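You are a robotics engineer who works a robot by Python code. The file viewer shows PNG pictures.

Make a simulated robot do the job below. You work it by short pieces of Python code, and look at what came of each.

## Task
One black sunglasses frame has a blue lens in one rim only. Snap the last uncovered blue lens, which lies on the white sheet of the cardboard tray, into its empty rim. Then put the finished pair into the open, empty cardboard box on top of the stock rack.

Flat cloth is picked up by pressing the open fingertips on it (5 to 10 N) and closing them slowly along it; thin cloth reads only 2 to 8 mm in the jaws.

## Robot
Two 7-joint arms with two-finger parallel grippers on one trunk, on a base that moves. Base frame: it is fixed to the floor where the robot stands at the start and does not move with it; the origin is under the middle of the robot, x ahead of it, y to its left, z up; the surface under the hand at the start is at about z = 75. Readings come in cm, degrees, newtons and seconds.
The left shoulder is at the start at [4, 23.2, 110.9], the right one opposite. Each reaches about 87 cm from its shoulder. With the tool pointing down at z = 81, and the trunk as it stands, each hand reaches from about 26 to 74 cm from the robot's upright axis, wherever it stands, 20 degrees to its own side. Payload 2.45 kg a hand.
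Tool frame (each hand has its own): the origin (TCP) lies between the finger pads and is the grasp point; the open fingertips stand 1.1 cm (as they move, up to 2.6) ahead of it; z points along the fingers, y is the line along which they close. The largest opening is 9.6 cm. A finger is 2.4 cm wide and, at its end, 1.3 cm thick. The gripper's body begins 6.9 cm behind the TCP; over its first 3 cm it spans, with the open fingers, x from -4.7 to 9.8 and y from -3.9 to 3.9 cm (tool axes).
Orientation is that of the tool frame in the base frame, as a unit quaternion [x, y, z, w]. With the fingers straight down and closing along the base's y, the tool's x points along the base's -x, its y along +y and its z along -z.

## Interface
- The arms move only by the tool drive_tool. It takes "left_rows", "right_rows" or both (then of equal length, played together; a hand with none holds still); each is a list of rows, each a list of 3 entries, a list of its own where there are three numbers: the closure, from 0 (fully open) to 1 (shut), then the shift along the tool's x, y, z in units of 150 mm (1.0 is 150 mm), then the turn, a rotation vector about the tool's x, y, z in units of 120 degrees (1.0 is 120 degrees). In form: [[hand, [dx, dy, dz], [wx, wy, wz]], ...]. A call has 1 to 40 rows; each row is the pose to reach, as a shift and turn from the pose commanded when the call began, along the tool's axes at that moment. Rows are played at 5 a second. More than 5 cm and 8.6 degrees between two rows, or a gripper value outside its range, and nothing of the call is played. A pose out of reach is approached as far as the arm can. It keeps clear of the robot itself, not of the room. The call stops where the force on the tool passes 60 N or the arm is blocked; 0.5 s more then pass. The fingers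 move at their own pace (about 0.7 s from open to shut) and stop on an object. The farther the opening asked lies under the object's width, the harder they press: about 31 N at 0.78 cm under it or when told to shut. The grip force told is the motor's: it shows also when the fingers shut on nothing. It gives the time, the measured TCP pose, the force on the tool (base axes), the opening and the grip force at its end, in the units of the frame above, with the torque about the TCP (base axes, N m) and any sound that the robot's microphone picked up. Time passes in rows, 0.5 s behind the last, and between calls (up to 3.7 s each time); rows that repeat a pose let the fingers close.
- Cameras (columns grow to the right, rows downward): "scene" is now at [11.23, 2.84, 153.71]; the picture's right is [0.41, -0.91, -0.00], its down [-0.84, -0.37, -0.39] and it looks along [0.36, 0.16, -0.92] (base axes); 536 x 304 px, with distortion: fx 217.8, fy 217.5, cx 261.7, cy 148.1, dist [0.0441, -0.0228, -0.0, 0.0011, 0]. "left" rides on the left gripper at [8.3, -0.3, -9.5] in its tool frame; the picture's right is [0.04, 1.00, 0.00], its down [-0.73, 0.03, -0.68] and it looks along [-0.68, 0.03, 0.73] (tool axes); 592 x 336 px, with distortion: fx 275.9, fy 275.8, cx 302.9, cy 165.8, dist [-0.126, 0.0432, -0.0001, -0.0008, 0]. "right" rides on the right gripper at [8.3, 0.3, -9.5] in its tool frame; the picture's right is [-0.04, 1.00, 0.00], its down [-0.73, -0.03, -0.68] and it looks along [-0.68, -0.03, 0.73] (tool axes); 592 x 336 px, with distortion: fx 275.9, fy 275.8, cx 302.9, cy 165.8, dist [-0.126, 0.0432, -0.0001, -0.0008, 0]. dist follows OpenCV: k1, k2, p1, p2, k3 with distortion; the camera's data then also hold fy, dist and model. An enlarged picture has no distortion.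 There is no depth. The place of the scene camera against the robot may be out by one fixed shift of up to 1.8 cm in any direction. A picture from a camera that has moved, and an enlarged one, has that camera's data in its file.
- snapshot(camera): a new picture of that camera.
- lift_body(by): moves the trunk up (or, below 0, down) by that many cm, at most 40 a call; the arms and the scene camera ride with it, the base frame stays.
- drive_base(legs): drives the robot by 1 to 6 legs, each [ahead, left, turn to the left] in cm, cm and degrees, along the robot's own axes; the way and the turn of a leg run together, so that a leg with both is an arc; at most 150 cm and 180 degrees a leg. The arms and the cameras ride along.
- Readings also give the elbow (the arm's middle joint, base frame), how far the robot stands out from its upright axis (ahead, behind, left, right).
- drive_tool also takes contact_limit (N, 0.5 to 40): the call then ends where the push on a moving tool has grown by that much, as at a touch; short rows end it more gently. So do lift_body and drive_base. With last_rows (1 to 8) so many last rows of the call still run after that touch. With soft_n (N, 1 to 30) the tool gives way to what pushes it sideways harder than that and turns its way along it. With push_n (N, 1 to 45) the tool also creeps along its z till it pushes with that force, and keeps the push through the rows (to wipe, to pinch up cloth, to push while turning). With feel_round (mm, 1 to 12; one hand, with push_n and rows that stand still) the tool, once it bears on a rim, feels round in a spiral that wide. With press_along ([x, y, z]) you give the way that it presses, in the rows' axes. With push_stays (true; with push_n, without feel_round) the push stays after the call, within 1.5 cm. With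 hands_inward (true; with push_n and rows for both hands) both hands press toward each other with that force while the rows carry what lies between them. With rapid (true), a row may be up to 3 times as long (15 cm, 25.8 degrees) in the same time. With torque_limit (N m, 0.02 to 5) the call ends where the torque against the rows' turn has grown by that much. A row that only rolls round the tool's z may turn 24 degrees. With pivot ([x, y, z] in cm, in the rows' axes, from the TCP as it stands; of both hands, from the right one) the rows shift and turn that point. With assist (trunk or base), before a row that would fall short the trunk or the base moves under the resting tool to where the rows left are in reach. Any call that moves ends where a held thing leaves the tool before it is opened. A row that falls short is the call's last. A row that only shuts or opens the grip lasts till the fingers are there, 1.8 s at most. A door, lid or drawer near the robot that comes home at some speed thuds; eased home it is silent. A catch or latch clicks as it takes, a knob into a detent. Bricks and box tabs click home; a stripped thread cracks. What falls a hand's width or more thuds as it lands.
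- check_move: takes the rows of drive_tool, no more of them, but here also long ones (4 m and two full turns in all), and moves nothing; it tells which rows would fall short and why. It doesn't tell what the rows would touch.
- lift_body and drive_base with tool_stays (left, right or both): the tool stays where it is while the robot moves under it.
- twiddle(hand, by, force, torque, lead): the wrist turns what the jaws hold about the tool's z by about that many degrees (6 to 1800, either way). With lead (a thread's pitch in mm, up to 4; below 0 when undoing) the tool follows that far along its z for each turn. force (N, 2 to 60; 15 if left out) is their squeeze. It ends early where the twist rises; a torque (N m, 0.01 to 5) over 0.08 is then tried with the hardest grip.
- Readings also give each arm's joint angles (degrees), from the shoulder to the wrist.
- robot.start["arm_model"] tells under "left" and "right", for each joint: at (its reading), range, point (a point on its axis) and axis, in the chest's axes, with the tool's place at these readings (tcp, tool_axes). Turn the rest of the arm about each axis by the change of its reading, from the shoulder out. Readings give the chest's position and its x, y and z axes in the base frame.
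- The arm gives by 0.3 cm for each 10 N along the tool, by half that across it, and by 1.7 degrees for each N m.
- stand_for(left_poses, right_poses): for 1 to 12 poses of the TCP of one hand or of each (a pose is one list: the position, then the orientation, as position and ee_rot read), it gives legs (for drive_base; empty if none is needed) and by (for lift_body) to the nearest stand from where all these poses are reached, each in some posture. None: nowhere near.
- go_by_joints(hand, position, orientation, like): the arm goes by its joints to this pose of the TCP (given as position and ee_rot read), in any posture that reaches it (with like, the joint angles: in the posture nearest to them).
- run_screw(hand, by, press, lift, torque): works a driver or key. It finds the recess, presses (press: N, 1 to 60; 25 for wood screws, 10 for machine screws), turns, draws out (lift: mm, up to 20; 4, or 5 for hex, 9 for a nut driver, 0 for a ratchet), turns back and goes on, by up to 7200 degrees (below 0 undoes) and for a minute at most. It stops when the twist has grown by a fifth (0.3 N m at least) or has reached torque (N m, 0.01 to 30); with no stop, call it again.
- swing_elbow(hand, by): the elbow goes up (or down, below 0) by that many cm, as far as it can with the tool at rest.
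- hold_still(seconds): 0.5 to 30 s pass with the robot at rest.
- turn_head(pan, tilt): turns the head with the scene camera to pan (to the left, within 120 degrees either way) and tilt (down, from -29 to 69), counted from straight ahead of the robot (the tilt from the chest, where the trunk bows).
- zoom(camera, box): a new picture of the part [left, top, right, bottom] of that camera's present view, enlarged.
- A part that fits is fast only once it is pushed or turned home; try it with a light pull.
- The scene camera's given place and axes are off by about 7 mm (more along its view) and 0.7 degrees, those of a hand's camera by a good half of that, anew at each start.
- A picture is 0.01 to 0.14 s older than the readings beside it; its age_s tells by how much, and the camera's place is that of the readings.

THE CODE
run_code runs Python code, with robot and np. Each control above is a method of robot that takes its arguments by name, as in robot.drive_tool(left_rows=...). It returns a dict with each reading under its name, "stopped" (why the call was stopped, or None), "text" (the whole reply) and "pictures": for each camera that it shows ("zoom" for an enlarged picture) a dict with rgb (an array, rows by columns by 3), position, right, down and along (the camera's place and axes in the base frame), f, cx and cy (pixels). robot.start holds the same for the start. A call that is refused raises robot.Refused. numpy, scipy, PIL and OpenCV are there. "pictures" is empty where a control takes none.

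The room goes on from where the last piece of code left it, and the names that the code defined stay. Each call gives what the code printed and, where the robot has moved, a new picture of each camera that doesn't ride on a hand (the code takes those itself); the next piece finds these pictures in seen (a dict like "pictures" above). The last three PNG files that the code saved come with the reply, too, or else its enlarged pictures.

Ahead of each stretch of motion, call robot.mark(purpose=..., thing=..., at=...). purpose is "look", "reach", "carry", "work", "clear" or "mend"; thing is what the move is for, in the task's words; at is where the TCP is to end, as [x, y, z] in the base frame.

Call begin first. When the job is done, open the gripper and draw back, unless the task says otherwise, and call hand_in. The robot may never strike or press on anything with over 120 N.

Request:
begin()

```text
The code runs in /workdir/runs/start0.
t: 0.0
left_position: [51.23, 40.33, 102.0]
left_ee_rot: [0.001, 1.0, 0.0, -0.001]
left_wrist_force: [0.1, 0.8, 1.1]
left_torque: [-0.02, 0.0, 0.02]
left_finger_gap: 9.61
left_grasp_force: 0.0
left_joint angles: [91.3, -19.1, 63.0, 89.6, -85.1, -115.4, -68.4]
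left_elbow: [37.14, 14.55, 109.6]
right_position: [47.1, -10.6, 99.25]
right_ee_rot: [0.0, 1.0, 0.0, -0.001]
right_wrist_force: [-0.1, 0.4, 1.0]
right_torque: [-0.01, 0.02, 0.03]
right_finger_gap: 9.62
right_grasp_force: 0.1
right_joint angles: [85.7, 28.4, -61.3, 104.5, -93.1, 115.2, -106.8]
right_elbow: [35.32, -37.14, 107.02]
trunk travel left (down, up): [-27.7, 29.0]
robot x, y, heading: [0.13, 0.29, -0.0]
stands out: [56.2, 27.6, 47.1, 44.6]
chest position: [2.57, 0.08, 110.95]
chest axes: [[0.9948, 0.0, -0.1014], [0.0, 1.0, -0.0001], [0.1014, 0.0001, 0.9948]]
head pan, tilt: [24.0, 66.5]
at 0 s; pictures: scene
```

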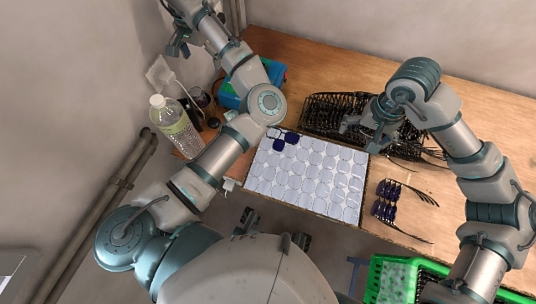

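```python
from PIL import Image
import cv2
def save(p,name,s=1):
    im=Image.fromarray(np.asarray(p['rgb']).astype(np.uint8))
    if s!=1: im=im.resize((int(im.width*s),int(im.height*s)),Image.LANCZOS)
    im.save(name)
print(robot.start.keys())
r=robot.snapshot(camera='scene'); print(r['text']); p0=r['pictures']['scene']; print({k:v for k,v in p0.items() if k!='rgb'})
save(p0,'scene.png',2.5)
for c in ['left','right']:
    r=robot.snapshot(camera=c); p=r['pictures'][c]; save(p,c+'.png',2); print({k:v for k,v in p.items() if k!='rgb'})
print(robot.start['arm_model'])
```

```text
dict_keys(['stopped', 'text', 't', 'left_position', 'left_ee_rot', 'left_wrist_force', 'left_torque', 'left_finger_gap', 'left_grasp_force', 'left_joint angles', 'left_elbow', 'right_position', 'right_ee_rot', 'right_wrist_force', 'right_torque', 'right_finger_gap', 'right_grasp_force', 'right_joint angles', 'right_elbow', 'trunk travel left (down, up)', 'robot x, y, heading', 'stands out', 'chest position', 'chest axes', 'head pan, tilt', 'pictures', 'arm_model'])
taken
{'position': array([ 11.23,   2.84, 153.71]), 'right': array([ 0.4073, -0.9133, -0.002 ]), 'down': array([-0.8395, -0.3736, -0.3946]), 'along': array([ 0.3597,  0.1624, -0.9188]), 'f': 217.8, 'cx': 261.7, 'cy': 148.1, 'fy': 217.5, 'dist': array([ 0.0441, -0.0228, -0.    ,  0.0011,  0.    ]), 'model': 'radial', 'age_s': 0.026}
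{'position': array([ 43.01,  39.91, 111.51]), 'right': array([-0.0408,  0.9992, -0.0016]), 'down': array([0.7348, 0.0311, 0.6776]), 'along': array([ 0.6771,  0.0264, -0.7354]), 'f': 275.9, 'cx': 302.9, 'cy': 165.8, 'fy': 275.8, 'dist': array([-1.26e-01,  4.32e-02, -1.00e-04, -8.00e-04,  0.00e+00]), 'model': 'radial', 'age_s': 0.043}
{'position': array([ 38.87, -10.22, 108.92]), 'right': array([ 4.020e-02,  9.992e-01, -2.000e-04]), 'down': array([ 0.7337, -0.0294,  0.6789]), 'along': array([ 0.6783, -0.0275, -0.7343]), 'f': 275.9, 'cx': 302.9, 'cy': 165.8, 'fy': 275.8, 'dist': array([-1.26e-01,  4.32e-02, -1.00e-04, -8.00e-04,  0.00e+00]), 'model': 'radial', 'age_s': 0.029}
{'left': {'at': [91.3, -19.09, 63.04, 89.58, -85.12, -115.4, -68.39], 'range': [[-66.0, 170.0], [-23.0, 147.0], [-147.0, 147.0], [2.0, 144.0], [-164.0, 164.0], [-115.0, 115.0], [-172.0, 172.0]], 'point': [[1.43, 16.13, 0.09], [1.43, 23.23, 0.09], [11.16, 19.86, 0.36], [34.7, 14.57, 2.39], [40.46, 22.07, 7.14], [46.62, 40.16, 17.08], [47.2, 40.16, 11.61]], 'axis': [[0.0, -1.0, -0.0001], [-0.0277, -0.0001, 0.9996], [-0.9446, 0.327, -0.0262], [-0.1729, -0.4285, 0.8869], [-0.2857, -0.8399, -0.4615], [0.9245, -0.3684, 0.0981], [-0.1055, 0.0002, 0.9944]], 'slides': [False, False, False, False, False, False, False], 'tcp': [48.8, 40.16, -3.47], 'tool_axes': [[-0.9944, 0.0001, -0.1055], [0.0001, 1.0, -0.0001], [0.1055, -0.0002, -0.9944]]}, 'right': {'at': [85.72, 28.39, -61.35, 104.49, -93.08, 115.16, -106.81], 'range': [[-66.0, 170.0], [-23.0, 147.0], [-147.0, 147.0], [2.0, 144.0], [-164.0, 164.0], [-115.0, 115.0], [-172.0, 172.0]], 'point': [[1.43, -16.15, 0.08], [1.43, -23.25, 0.08], [10.47, -28.14, -0.55], [32.92, -37.22, -0.65], [38.03, -29.25, 4.08], [42.68, -10.58, 13.78], [43.26, -10.58, 8.31]], 'axis':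 [[0.0, -1.0, -0.0001], [-0.0696, 0.0001, -0.9976], [0.8776, -0.4754, -0.0612], [-0.1664, -0.4219, 0.8912], [0.2156, 0.8664, 0.4504], [-0.9519, 0.2894, -0.101], [0.1055, 0.0, -0.9944]], 'slides': [False, False, False, False, False, False, False], 'tcp': [44.86, -10.58, -6.77], 'tool_axes': [[-0.9944, 0.0001, -0.1055], [0.0001, 1.0, 0.0], [0.1055, 0.0, -0.9944]]}}
at 0 s; pictures: scene.png, left.png, right.png
```

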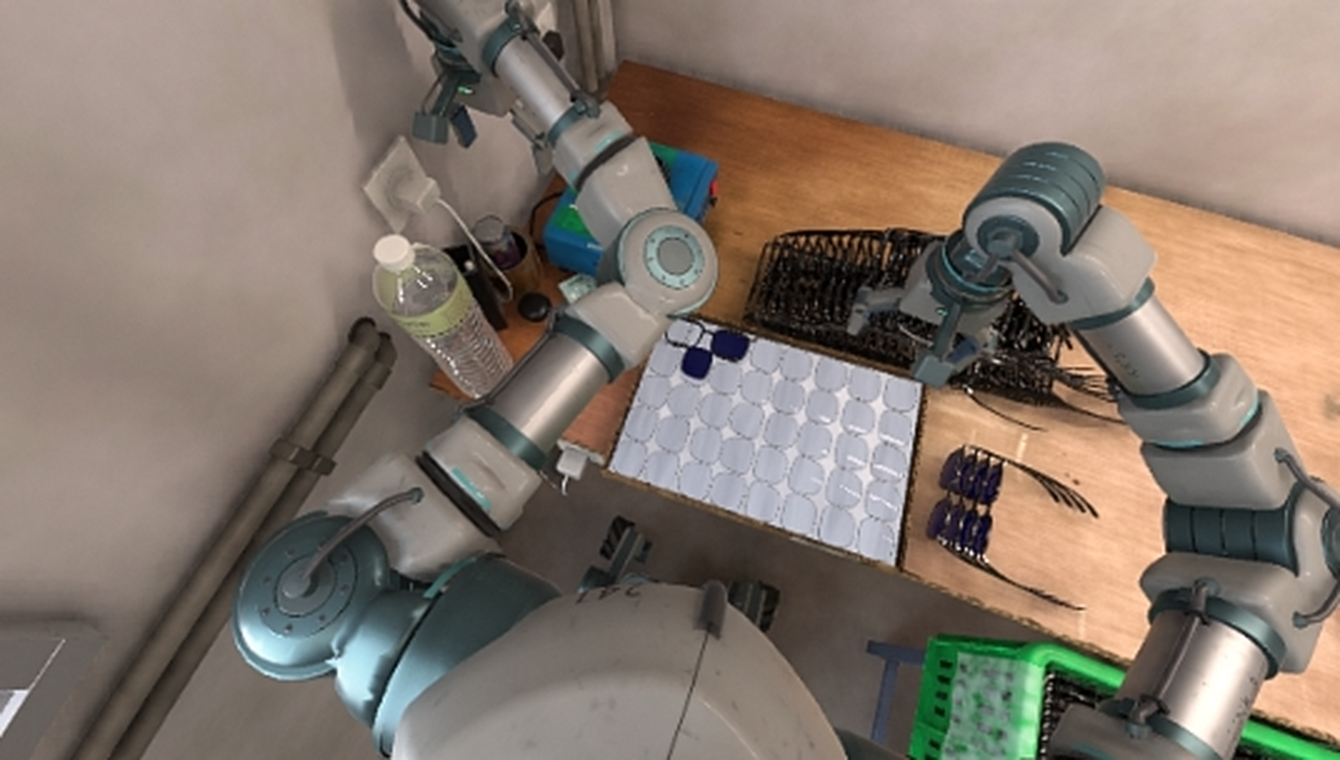

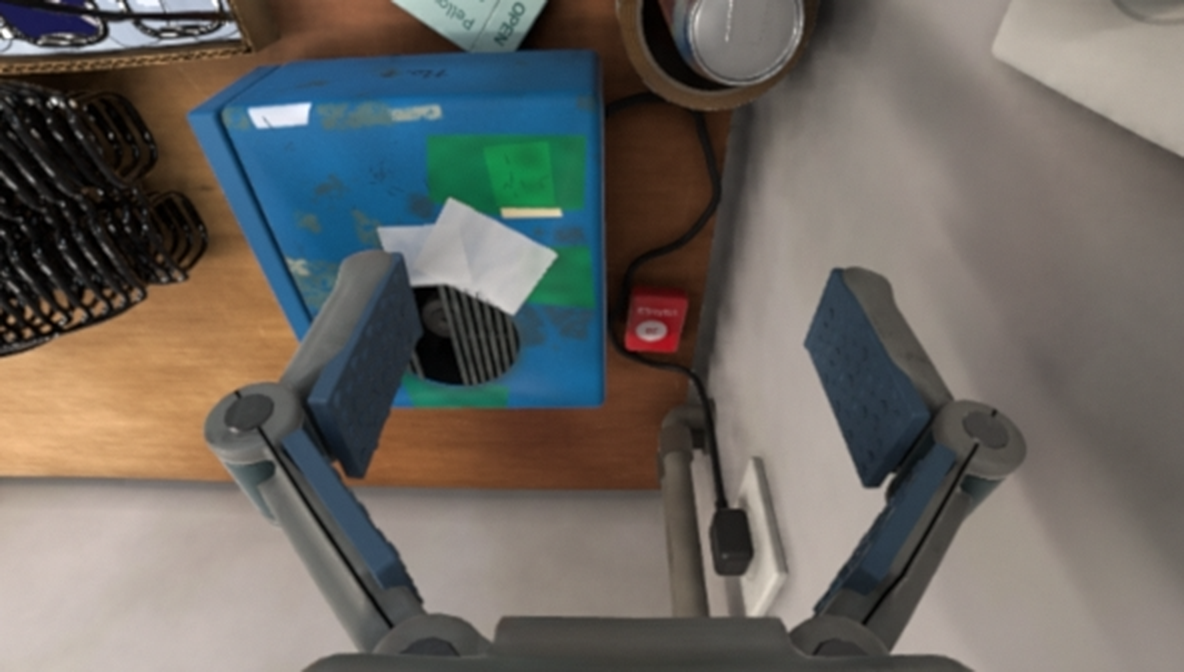

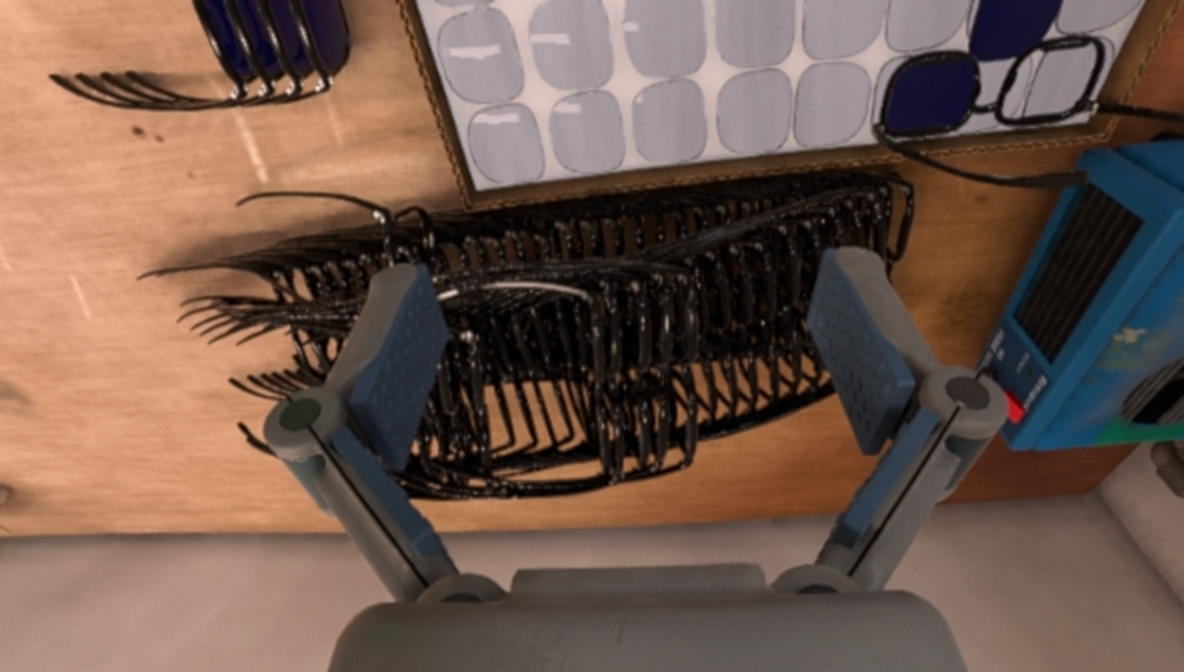

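```python
def Z(cam,box,name):
    r=robot.zoom(camera=cam,box=box); p=r['pictures']['zoom']; save(p,name); print(p['rgb'].shape,{k:v for k,v in p.items() if k!='rgb'}); return p
zs=Z('scene',[255,110,315,160],'z1.png')
zr=Z('right',[425,0,592,105],'z2.png')
zl=Z('left',[0,0,140,80],'z3.png')
```

```text
(306, 536, 3) {'position': array([ 11.23,   2.84, 153.71]), 'right': array([ 0.4073, -0.9133, -0.002 ]), 'down': array([-0.8395, -0.3736, -0.3946]), 'along': array([ 0.3597,  0.1624, -0.9188]), 'f': 1335.4, 'cx': 125.7, 'cy': 233.3, 'age_s': 0.026}
(335, 592, 3) {'position': array([ 38.87, -10.22, 108.92]), 'right': array([ 4.020e-02,  9.992e-01, -2.000e-04]), 'down': array([ 0.7337, -0.0294,  0.6789]), 'along': array([ 0.6783, -0.0275, -0.7343]), 'f': 773.4, 'cx': -328.1, 'cy': 510.3, 'age_s': 0.029}
(335, 592, 3) {'position': array([ 43.01,  39.91, 111.51]), 'right': array([-0.0408,  0.9992, -0.0016]), 'down': array([0.7348, 0.0311, 0.6776]), 'along': array([ 0.6771,  0.0264, -0.7354]), 'f': 1007.8, 'cx': 1216.0, 'cy': 664.8, 'age_s': 0.043}
at 0 s; pictures: z1.png, z2.png, z3.png
```

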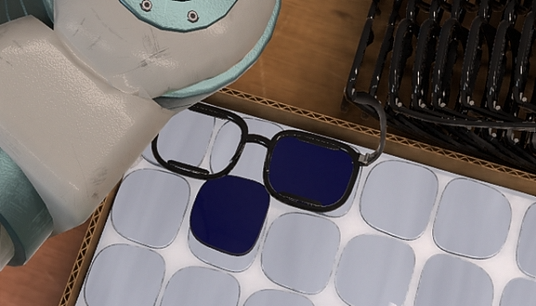

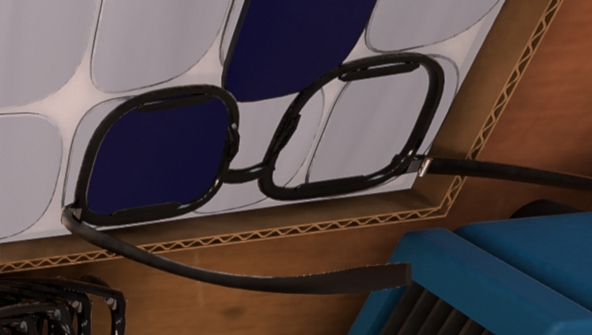

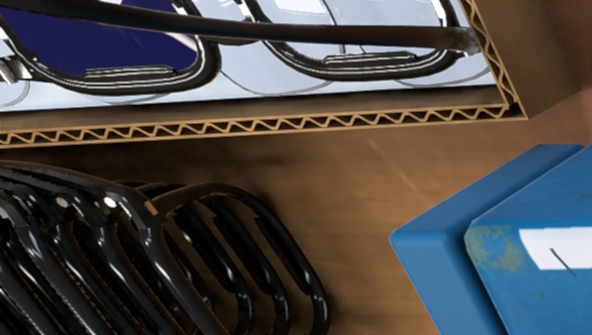

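```python
def Z(cam,box,name,s=2):
    r=robot.zoom(camera=cam,box=box); p=r['pictures']['zoom']; save(p,name,s); print(p['rgb'].shape,{k:v for k,v in p.items() if k in('f','cx','cy')}); return p
zs=Z('scene',[260,123,305,155],'z1.png')
zr=Z('right',[490,10,570,70],'z2.png')
zr2=Z('right',[430,15,510,80],'z3.png')
```

```text
(306, 536, 3) {'f': 2084.6, 'cx': 69.0, 'cy': 240.1}
(335, 592, 3) {'f': 1332.8, 'cx': -900.6, 'cy': 830.1}
(335, 592, 3) {'f': 1220.8, 'cx': -497.8, 'cy': 729.4}
at 0 s; pictures: z1.png, z2.png, z3.png
```

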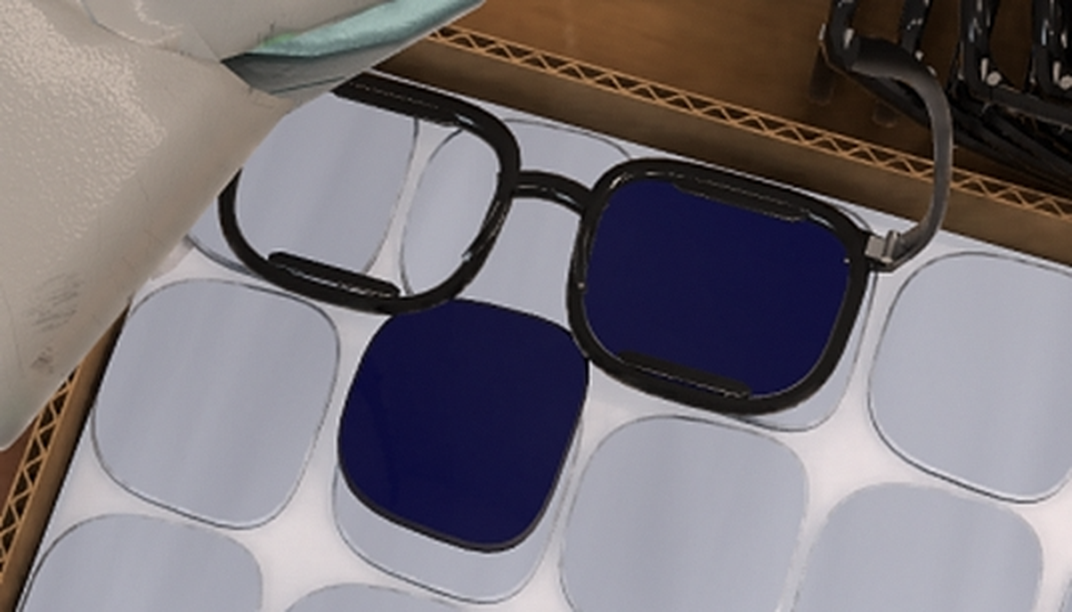

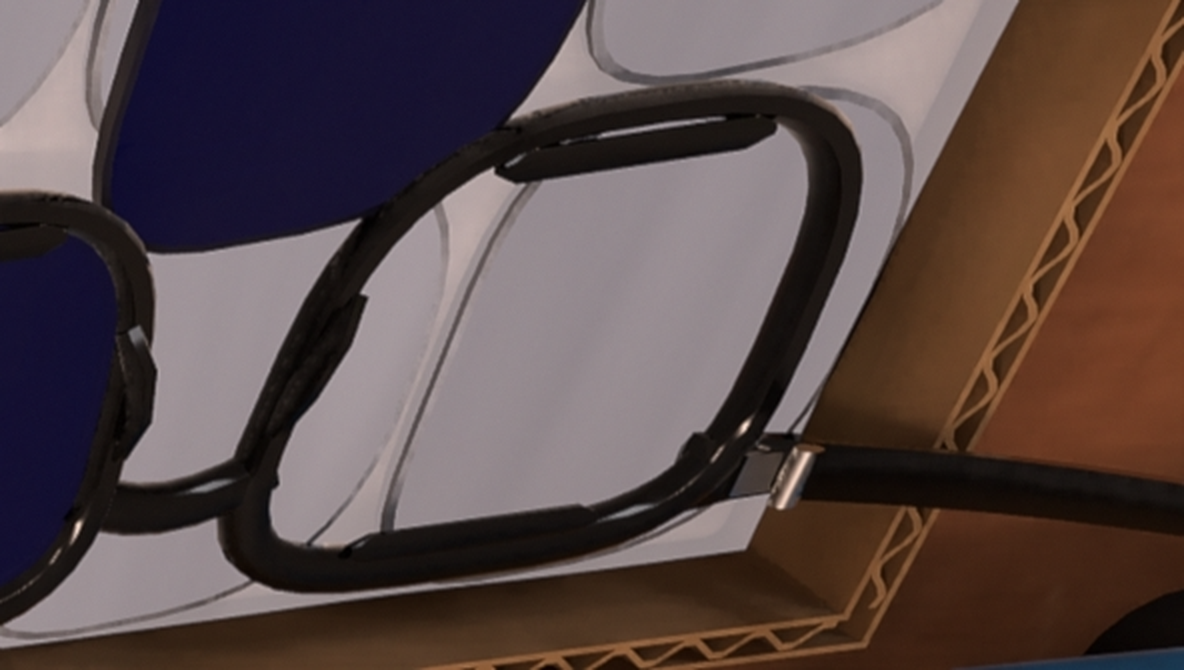

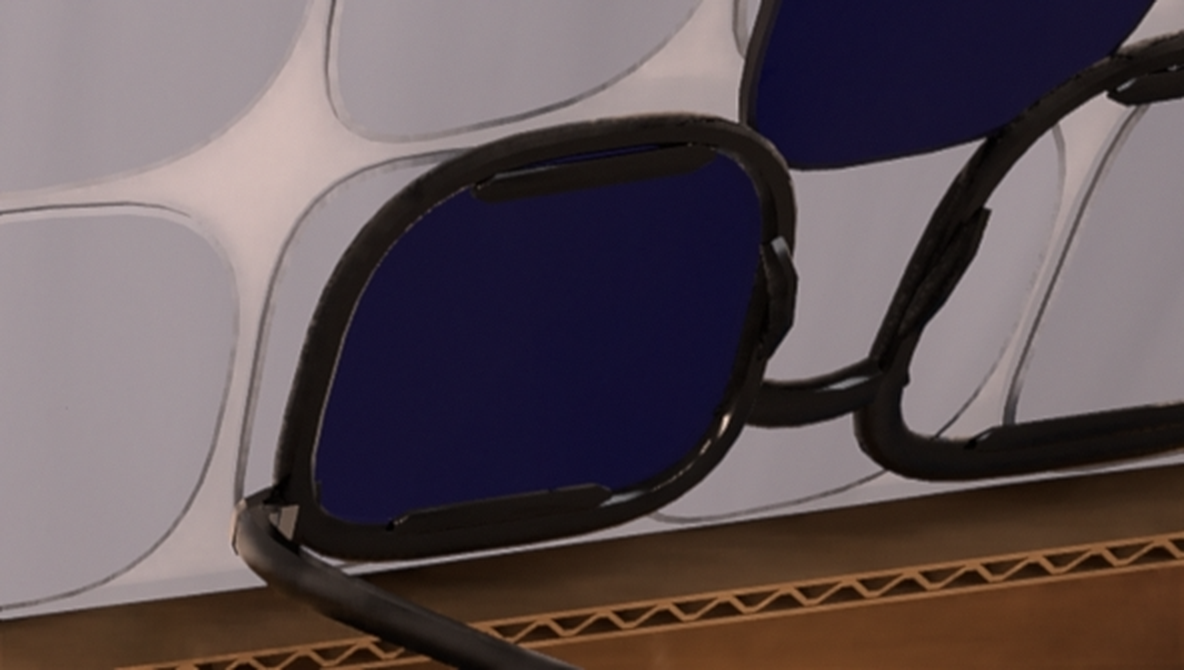

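```python
from scipy.spatial.transform import Rotation as Rot
def ray(p,u,v):
    if 'dist' in p and p.get('dist') is not None:
        K=np.array([[p['f'],0,p['cx']],[0,p.get('fy',p['f']),p['cy']],[0,0,1.]])
        x,y=cv2.undistortPointsIter(np.array([[[u,v]]],float),K,np.array(p['dist'],float),None,None,(3,100,1e-9))[0,0]
    else:
        x=(u-p['cx'])/p['f']; y=(v-p['cy'])/p['f']
    d=np.array(p['right'])*x+np.array(p['down'])*y+np.array(p['along'])
    return np.array(p['position'],float),d/np.linalg.norm(d)
def onz(p,u,v,z):
    o,d=ray(p,u,v); return o+d*(z-o[2])/d[2]
def proj(p,P):
    P=np.atleast_2d(np.array(P,float))-np.array(p['position'])
    X=P@np.array(p['right']);Y=P@np.array(p['down']);Zz=P@np.array(p['along'])
    x=X/Zz;y=Y/Zz
    if p.get('dist') is not None:
        k1,k2,p1,p2,k3=p['dist']; r2=x*x+y*y; c=1+k1*r2+k2*r2**2+k3*r2**3
        x,y=x*c+2*p1*x*y+p2*(r2+2*x*x),y*c+p1*(r2+2*y*y)+2*p2*x*y
    return np.stack([p['cx']+p['f']*x,p['cy']+p.get('fy',p['f'])*y],-1)
def tri(obs):
    A=np.zeros((3,3));b=np.zeros(3);rs=[]
    for p,u,v in obs:
        o,d=ray(p,u,v);M=np.eye(3)-np.outer(d,d);A+=M;b+=M@o;rs.append((o,M))
    X=np.linalg.solve(A,b)
    return X.round(2),[round(float(np.linalg.norm(M@(X-o))),2) for o,M in rs]
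def ortho(p,z,x0,x1,y0,y1,s=50):
    # top view: up=+x, left=+y
    xs=np.arange(x1,x0,-1/s); ys=np.arange(y1,y0,-1/s)
    X,Y=np.meshgrid(xs,ys,indexing='ij')
    uv=proj(p,np.stack([X.ravel(),Y.ravel(),np.full(X.size,z)],1)).reshape(X.shape+(2,)).astype(np.float32)
    return cv2.remap(np.asarray(p['rgb']).astype(np.uint8),uv[...,0],uv[...,1],cv2.INTER_CUBIC)
print('bridge',tri([(zs,553/2,184/2),(zr2,815/2,405/2)]))
print('hinge R',tri([(zs,885/2,250/2),(zr2,262/2,520/2)]))
print('lip L bottom outer end',tri([(zs,270/2,258/2),(zr,775/2,127/2)]))
print('lip L bottom inner end',tri([(zs,398/2,292/2),(zr,498/2,172/2)]))
print('lip R bottom inner',tri([(zs,620/2,358/2),(zr2,715/2,155/2)]))
print('lip R bottom outer',tri([(zs,750/2,392/2),(zr2,473/2,192/2)]))
print('lip R top inner',tri([(zs,675/2,185/2),(zr2,610/2,493/2)]))
print('lip R top outer',tri([(zs,805/2,217/2),(zr2,390/2,525/2)]))
```

```text
bridge (array([50.25, 11.16, 78.53]), [0.19, 0.19])
hinge R (array([51.06,  4.48, 79.43]), [0.16, 0.16])
lip L bottom outer end (array([46.72, 15.87, 77.99]), [0.27, 0.27])
lip L bottom inner end (array([47.02, 13.19, 78.07]), [0.26, 0.26])
lip R bottom inner (array([47.22,  8.54, 78.73]), [0.32, 0.32])
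lip R bottom outer (array([47.49,  5.92, 78.84]), [0.3, 0.3])
lip R top inner (array([51.05,  8.86, 78.91]), [0.21, 0.21])
lip R top outer (array([51.28,  6.2 , 79.14]), [0.18, 0.18])
at 0 s; pictures: none, as the robot has not moved
```

```python
zg=Z('scene',[330,75,430,165],'z1.png')
zg2=Z('scene',[150,0,240,70],'z2.png')
zt=Z('right',[400,0,592,130],'z3.png')
```

```text
(306, 536, 3) {'f': 745.9, 'cx': -130.4, 'cy': 248.4}
(306, 536, 3) {'f': 969.3, 'cx': 561.3, 'cy': 649.8}
(335, 592, 3) {'f': 634.0, 'cx': -175.8, 'cy': 418.4}
at 0 s; pictures: z1.png, z2.png, z3.png
```

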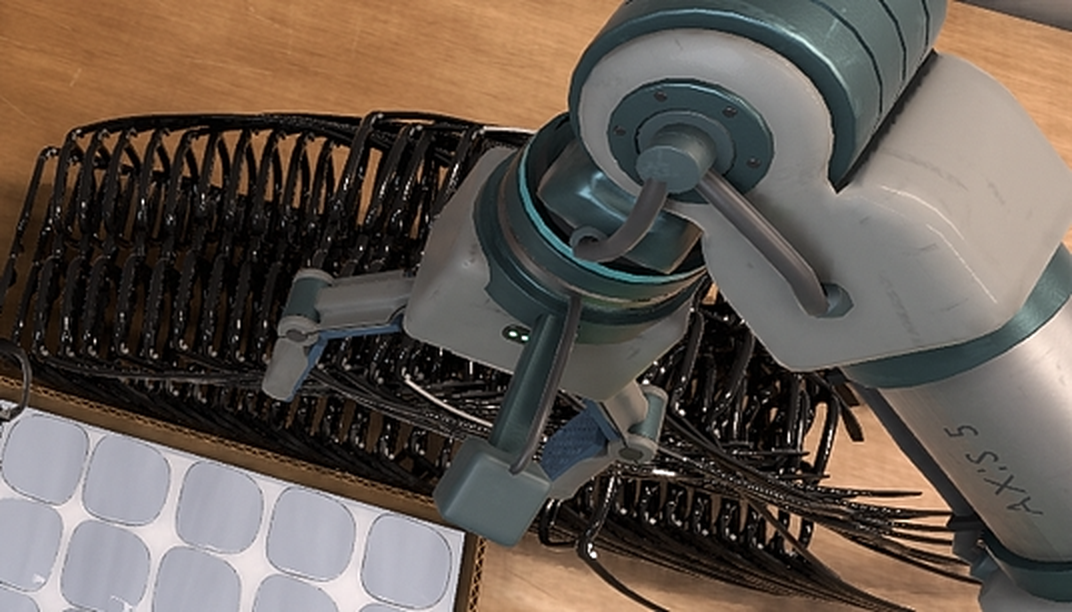

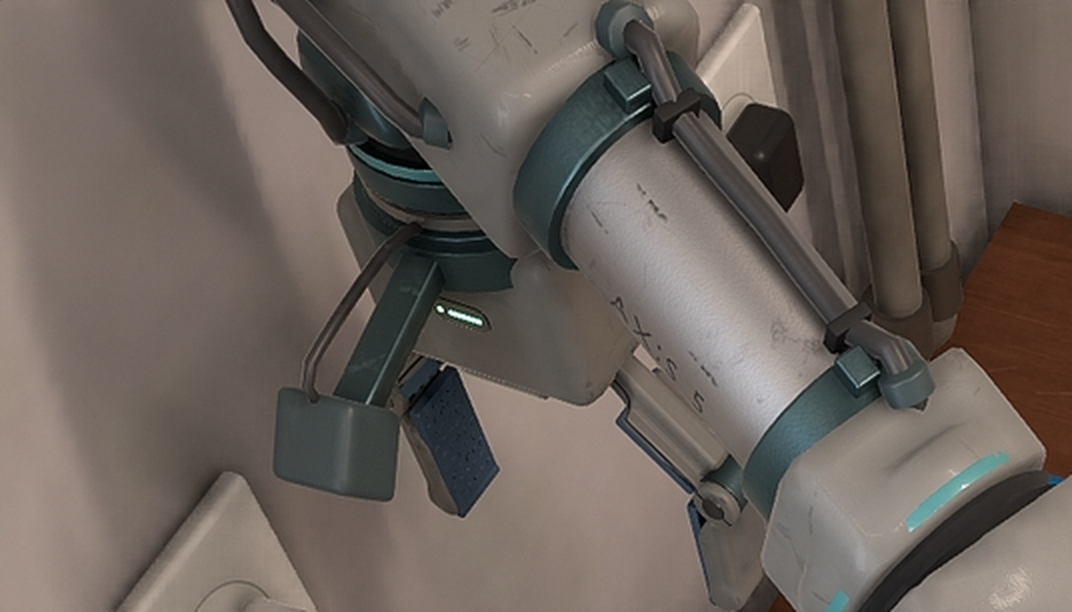

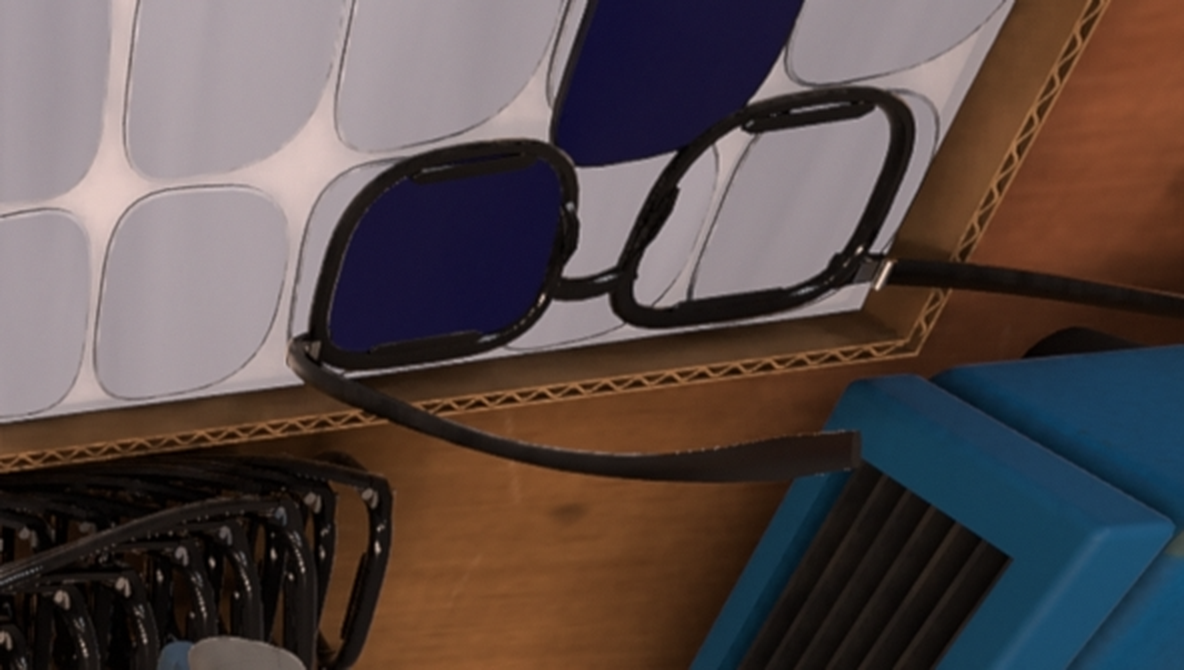

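```python
print('R temple tip',tri([(zs,832/2,50/2),(zt,857/2,450/2)]))
# left temple tip from left cam
zl=Z('left',[0,0,140,60],'z3.png')
for z in (90,92,93,94): print(z,onz(zs,832/2,50/2,z))
a=ortho(zs,78.3,40,54,2,20,40); b=ortho(zt,78.3,40,54,2,20,40)
Image.fromarray(np.hstack([a,b])).save('o.png')
zlens=Z('right',[470,0,550,45],'z1.png')
```

```text
R temple tip (array([47.44,  6.28, 92.19]), [0.17, 0.17])
(335, 592, 3) {'f': 1022.9, 'cx': 1230.7, 'cy': 699.9}
90 [48.5184333   6.38831531 90.        ]
92 [47.34786563  6.27692573 92.        ]
93 [46.76258179  6.22123093 93.        ]
94 [46.17729795  6.16553614 94.        ]
(335, 592, 3) {'f': 1715.0, 'cx': -1107.1, 'cy': 1136.4}
at 0 s; pictures: z3.png, o.png, z1.png
```

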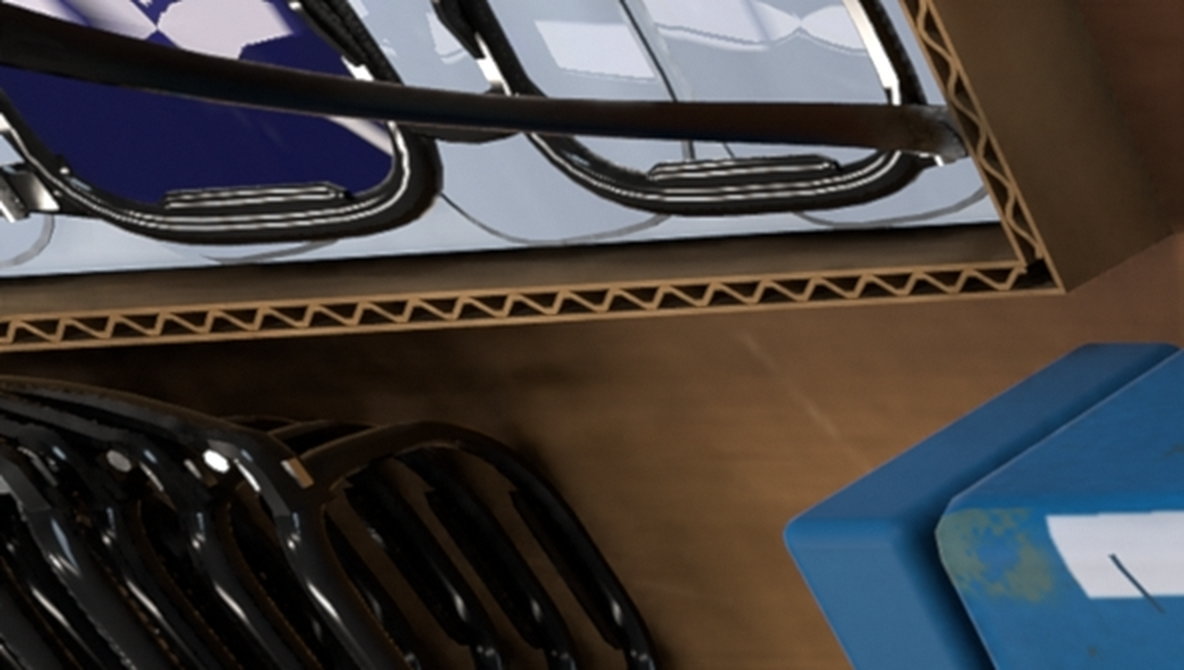

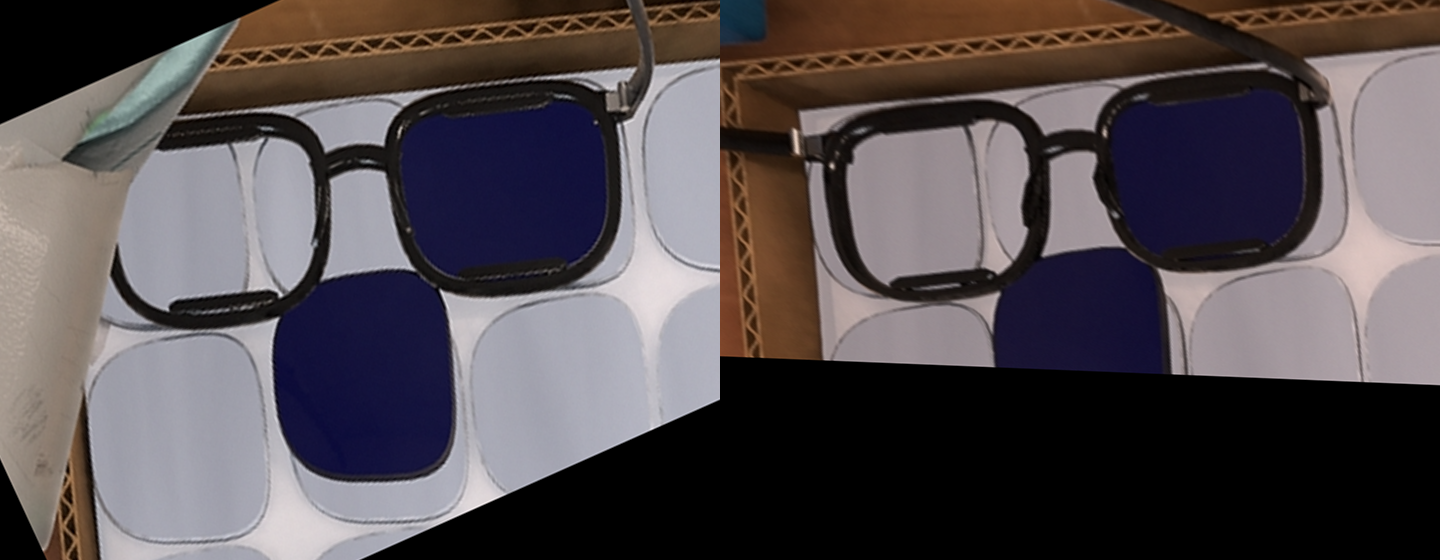

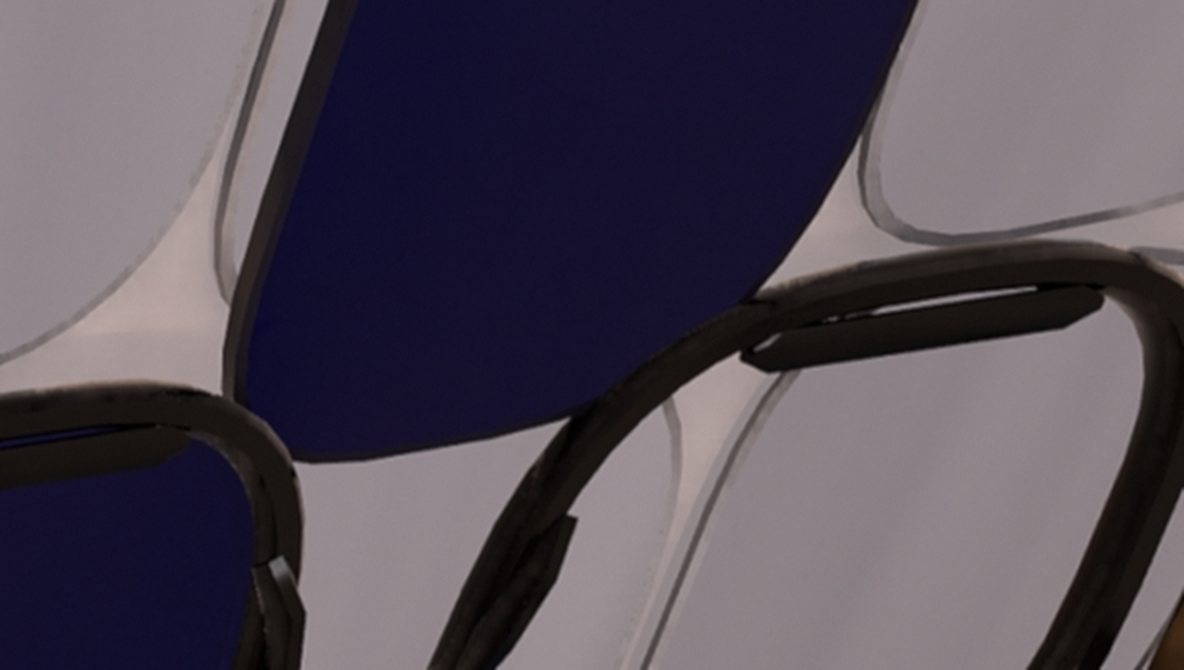

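```python
S=robot.start
def pose(r,h): return np.array(r[h+'_position'],float),Rot.from_quat(r[h+'_ee_rot'])
def draw(p,polys,name,s=2,cols=None):
    im=cv2.resize(np.asarray(p['rgb']).astype(np.uint8),None,fx=s,fy=s,interpolation=cv2.INTER_CUBIC)
    for i,P in enumerate(polys):
        uv=((proj(p,P)+0.5)*s-0.5)
        c=(cols or [(255,0,0),(0,255,0),(255,255,0),(0,255,255),(255,0,255)]); c=c[i%len(c)]
        if len(uv)==1: cv2.circle(im,tuple(uv[0].round().astype(int)),3,c,1)
        else: cv2.polylines(im,[(uv*16).round().astype(np.int32)],False,c,1,cv2.LINE_AA,4)
    Image.fromarray(im).save(name)
def rect(x0,x1,y0,y1,z): return np.array([[x0,y0,z],[x1,y0,z],[x1,y1,z],[x0,y1,z],[x0,y0,z]])
def circ(r,z): a=np.linspace(0,2*np.pi,40); return np.stack([r*np.cos(a),r*np.sin(a),a*0+z],1)
mod=[rect(-4.7,2.7,-3.9,3.9,-6.9),rect(-4.7,2.7,-3.9,3.9,-9.9),circ(3.7,-13),np.array([[0,0,1.1],[0,0,-20.7]]),rect(6.8,9.8,-1.2,1.8,-9.5),rect(-1.2,1.2,4.8,6.1,1.1),rect(-1.2,1.2,-6.1,-4.8,1.1)]
P,R=pose(S,'right'); draw(zg,[R.apply(m)+P for m in mod],'a.png')
P,R=pose(S,'left'); draw(zg2,[R.apply(m)+P for m in mod],'b.png')
pr0=robot.snapshot(camera='right')['pictures']['right']
pl0=robot.snapshot(camera='left')['pictures']['left']
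P,R=pose(S,'right'); draw(pr0,[R.apply(m)+P for m in [np.array([[2.7,y,-6.9] for y in np.linspace(-3.9,3.9,20)]),mod[5],mod[6]]],'c.png')
```

```text
at 0 s; pictures: a.png, b.png, c.png
```

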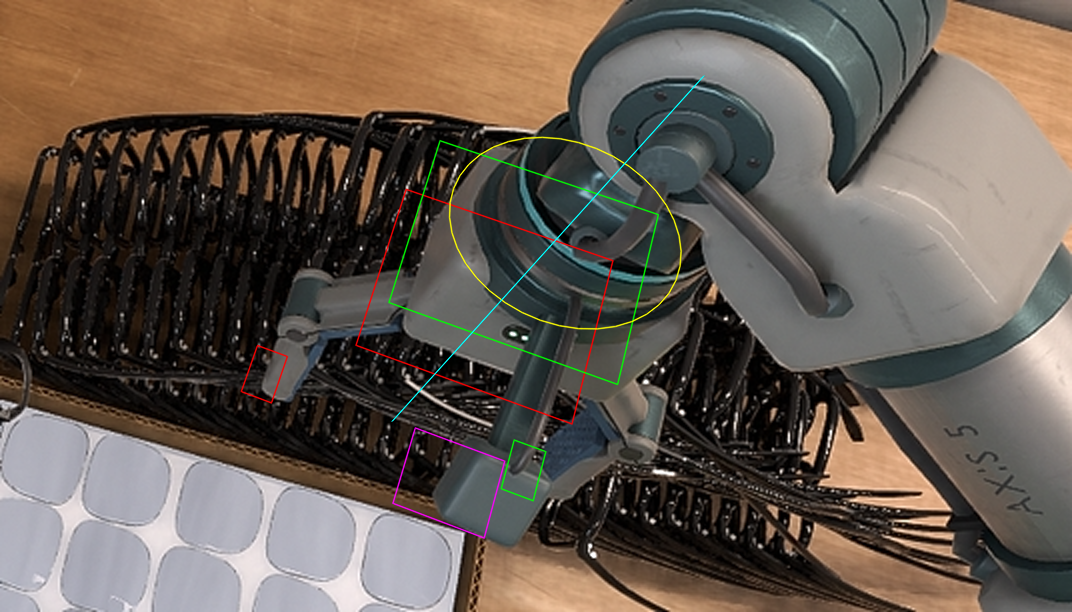

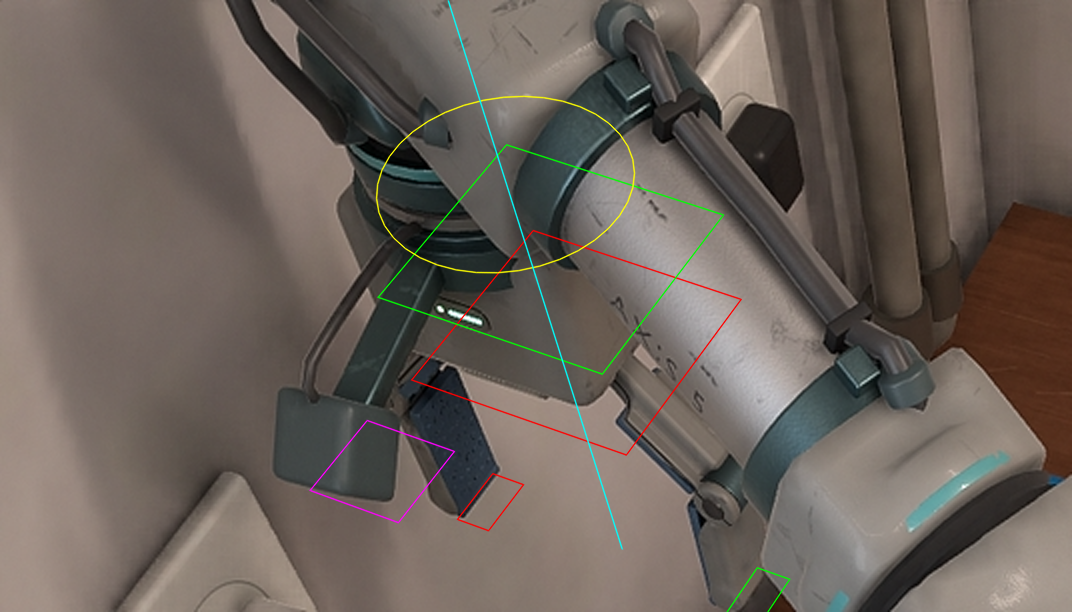

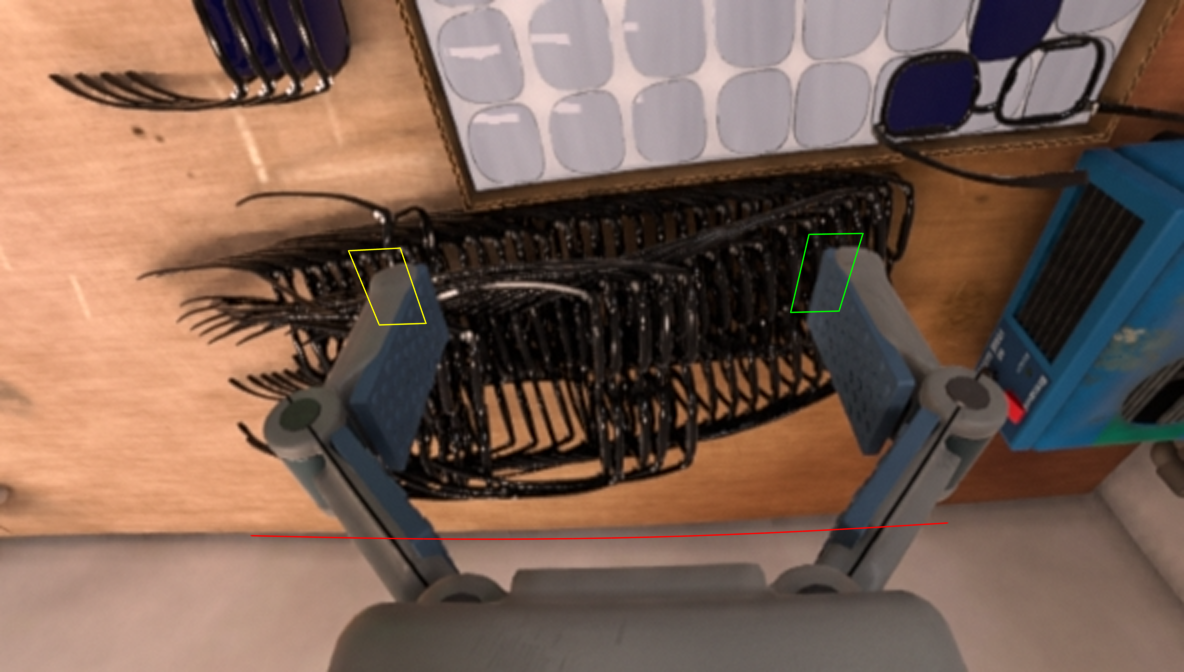

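```python
import time,pickle
def mosaic(cam,box,nx,ny,F=None):
    l,t,r_,b=box; tiles=[]
    W,H=(536,304) if cam=='scene' else (592,336)
    w=(r_-l)/nx;h=(b-t)/ny
    for j in range(ny):
        for i in range(nx):
            bx=[max(0,l+i*w-2),max(0,t+j*h-2),min(W,l+(i+1)*w+2),min(H,t+(j+1)*h+2)]
            tiles.append(robot.zoom(camera=cam,box=[int(round(x)) for x in bx])['pictures']['zoom'])
    F=F or float(np.median([p['f'] for p in tiles]))
    x0=min(-p['cx']/p['f'] for p in tiles);x1=max((p['rgb'].shape[1]-1-p['cx'])/p['f'] for p in tiles)
    y0=min(-p['cy']/p['f'] for p in tiles);y1=max((p['rgb'].shape[0]-1-p['cy'])/p['f'] for p in tiles)
    w=int((x1-x0)*F);h=int((y1-y0)*F);cx=-x0*F;cy=-y0*F
    U,V=np.meshgrid(np.arange(w),np.arange(h));acc=np.zeros((h,w,3));ws=np.zeros((h,w))
    for p in tiles:
        u=((U-cx)/F*p['f']+p['cx']).astype(np.float32);v=((V-cy)/F*p['f']+p['cy']).astype(np.float32)
        hh,ww=p['rgb'].shape[:2]
        wt=np.clip(np.minimum(np.minimum(u,ww-1-u),np.minimum(v,hh-1-v)),0,20)
        acc+=cv2.remap(np.asarray(p['rgb']).astype(np.uint8),u,v,cv2.INTER_CUBIC,borderMode=cv2.BORDER_REPLICATE)*wt[...,None];ws+=wt
    q={k:tiles[0][k] for k in('position','right','down','along')}
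    q.update(rgb=(acc/np.maximum(ws,1e-6)[...,None]).astype(np.uint8),f=F,cx=cx,cy=cy)
    return q
t=time.time()
mr0=mosaic('right',[0,0,592,336],4,4); mr0['tool']=pose(S,'right')
ms0=mosaic('scene',[140,20,460,250],4,5)
print(time.time()-t,mr0['rgb'].shape,mr0['f'],ms0['rgb'].shape,ms0['f'])
save(mr0,'mr0.png',0.6);save(ms0,'ms0.png',0.8)
def ori(yaw,lean):
    # camera side (tool x) towards azimuth yaw; hand leans away from camera side by lean
    a,t=np.radians([yaw,lean]); x=np.array([np.cos(t)*np.cos(a),np.cos(t)*np.sin(a),np.sin(t)]); z=np.array([np.sin(t)*np.cos(a),np.sin(t)*np.sin(a),-np.cos(t)])
    return Rot.from_matrix(np.stack([x,np.cross(z,x),z],1))
ps=[[45,11,80.3]+list(ori(4,15).as_quat()),[48.8,14.7,81]+list(ori(95,15).as_quat()),[48,12,91]+list(ori(95,15).as_quat())]
print(robot.stand_for(right_poses=ps)['text'])
print('bottle',onz(p0,190,148,75),[onz(p0,157,101,z) for z in (100,107)])
```

```text
30.78161096572876 (1256, 2223, 3) 939.1 (1428, 1992, 3) 1343.1999999999998
legs: [[0.0, 7.5, 0.0]]
by: 0.0
bottle [30.64722369 42.47196639 75.        ] [array([ 33.51554704,  46.53504431, 100.        ]), array([ 30.61108178,  40.84028895, 107.        ])]
at 0 s; pictures: scene, mr0.png, ms0.png
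```

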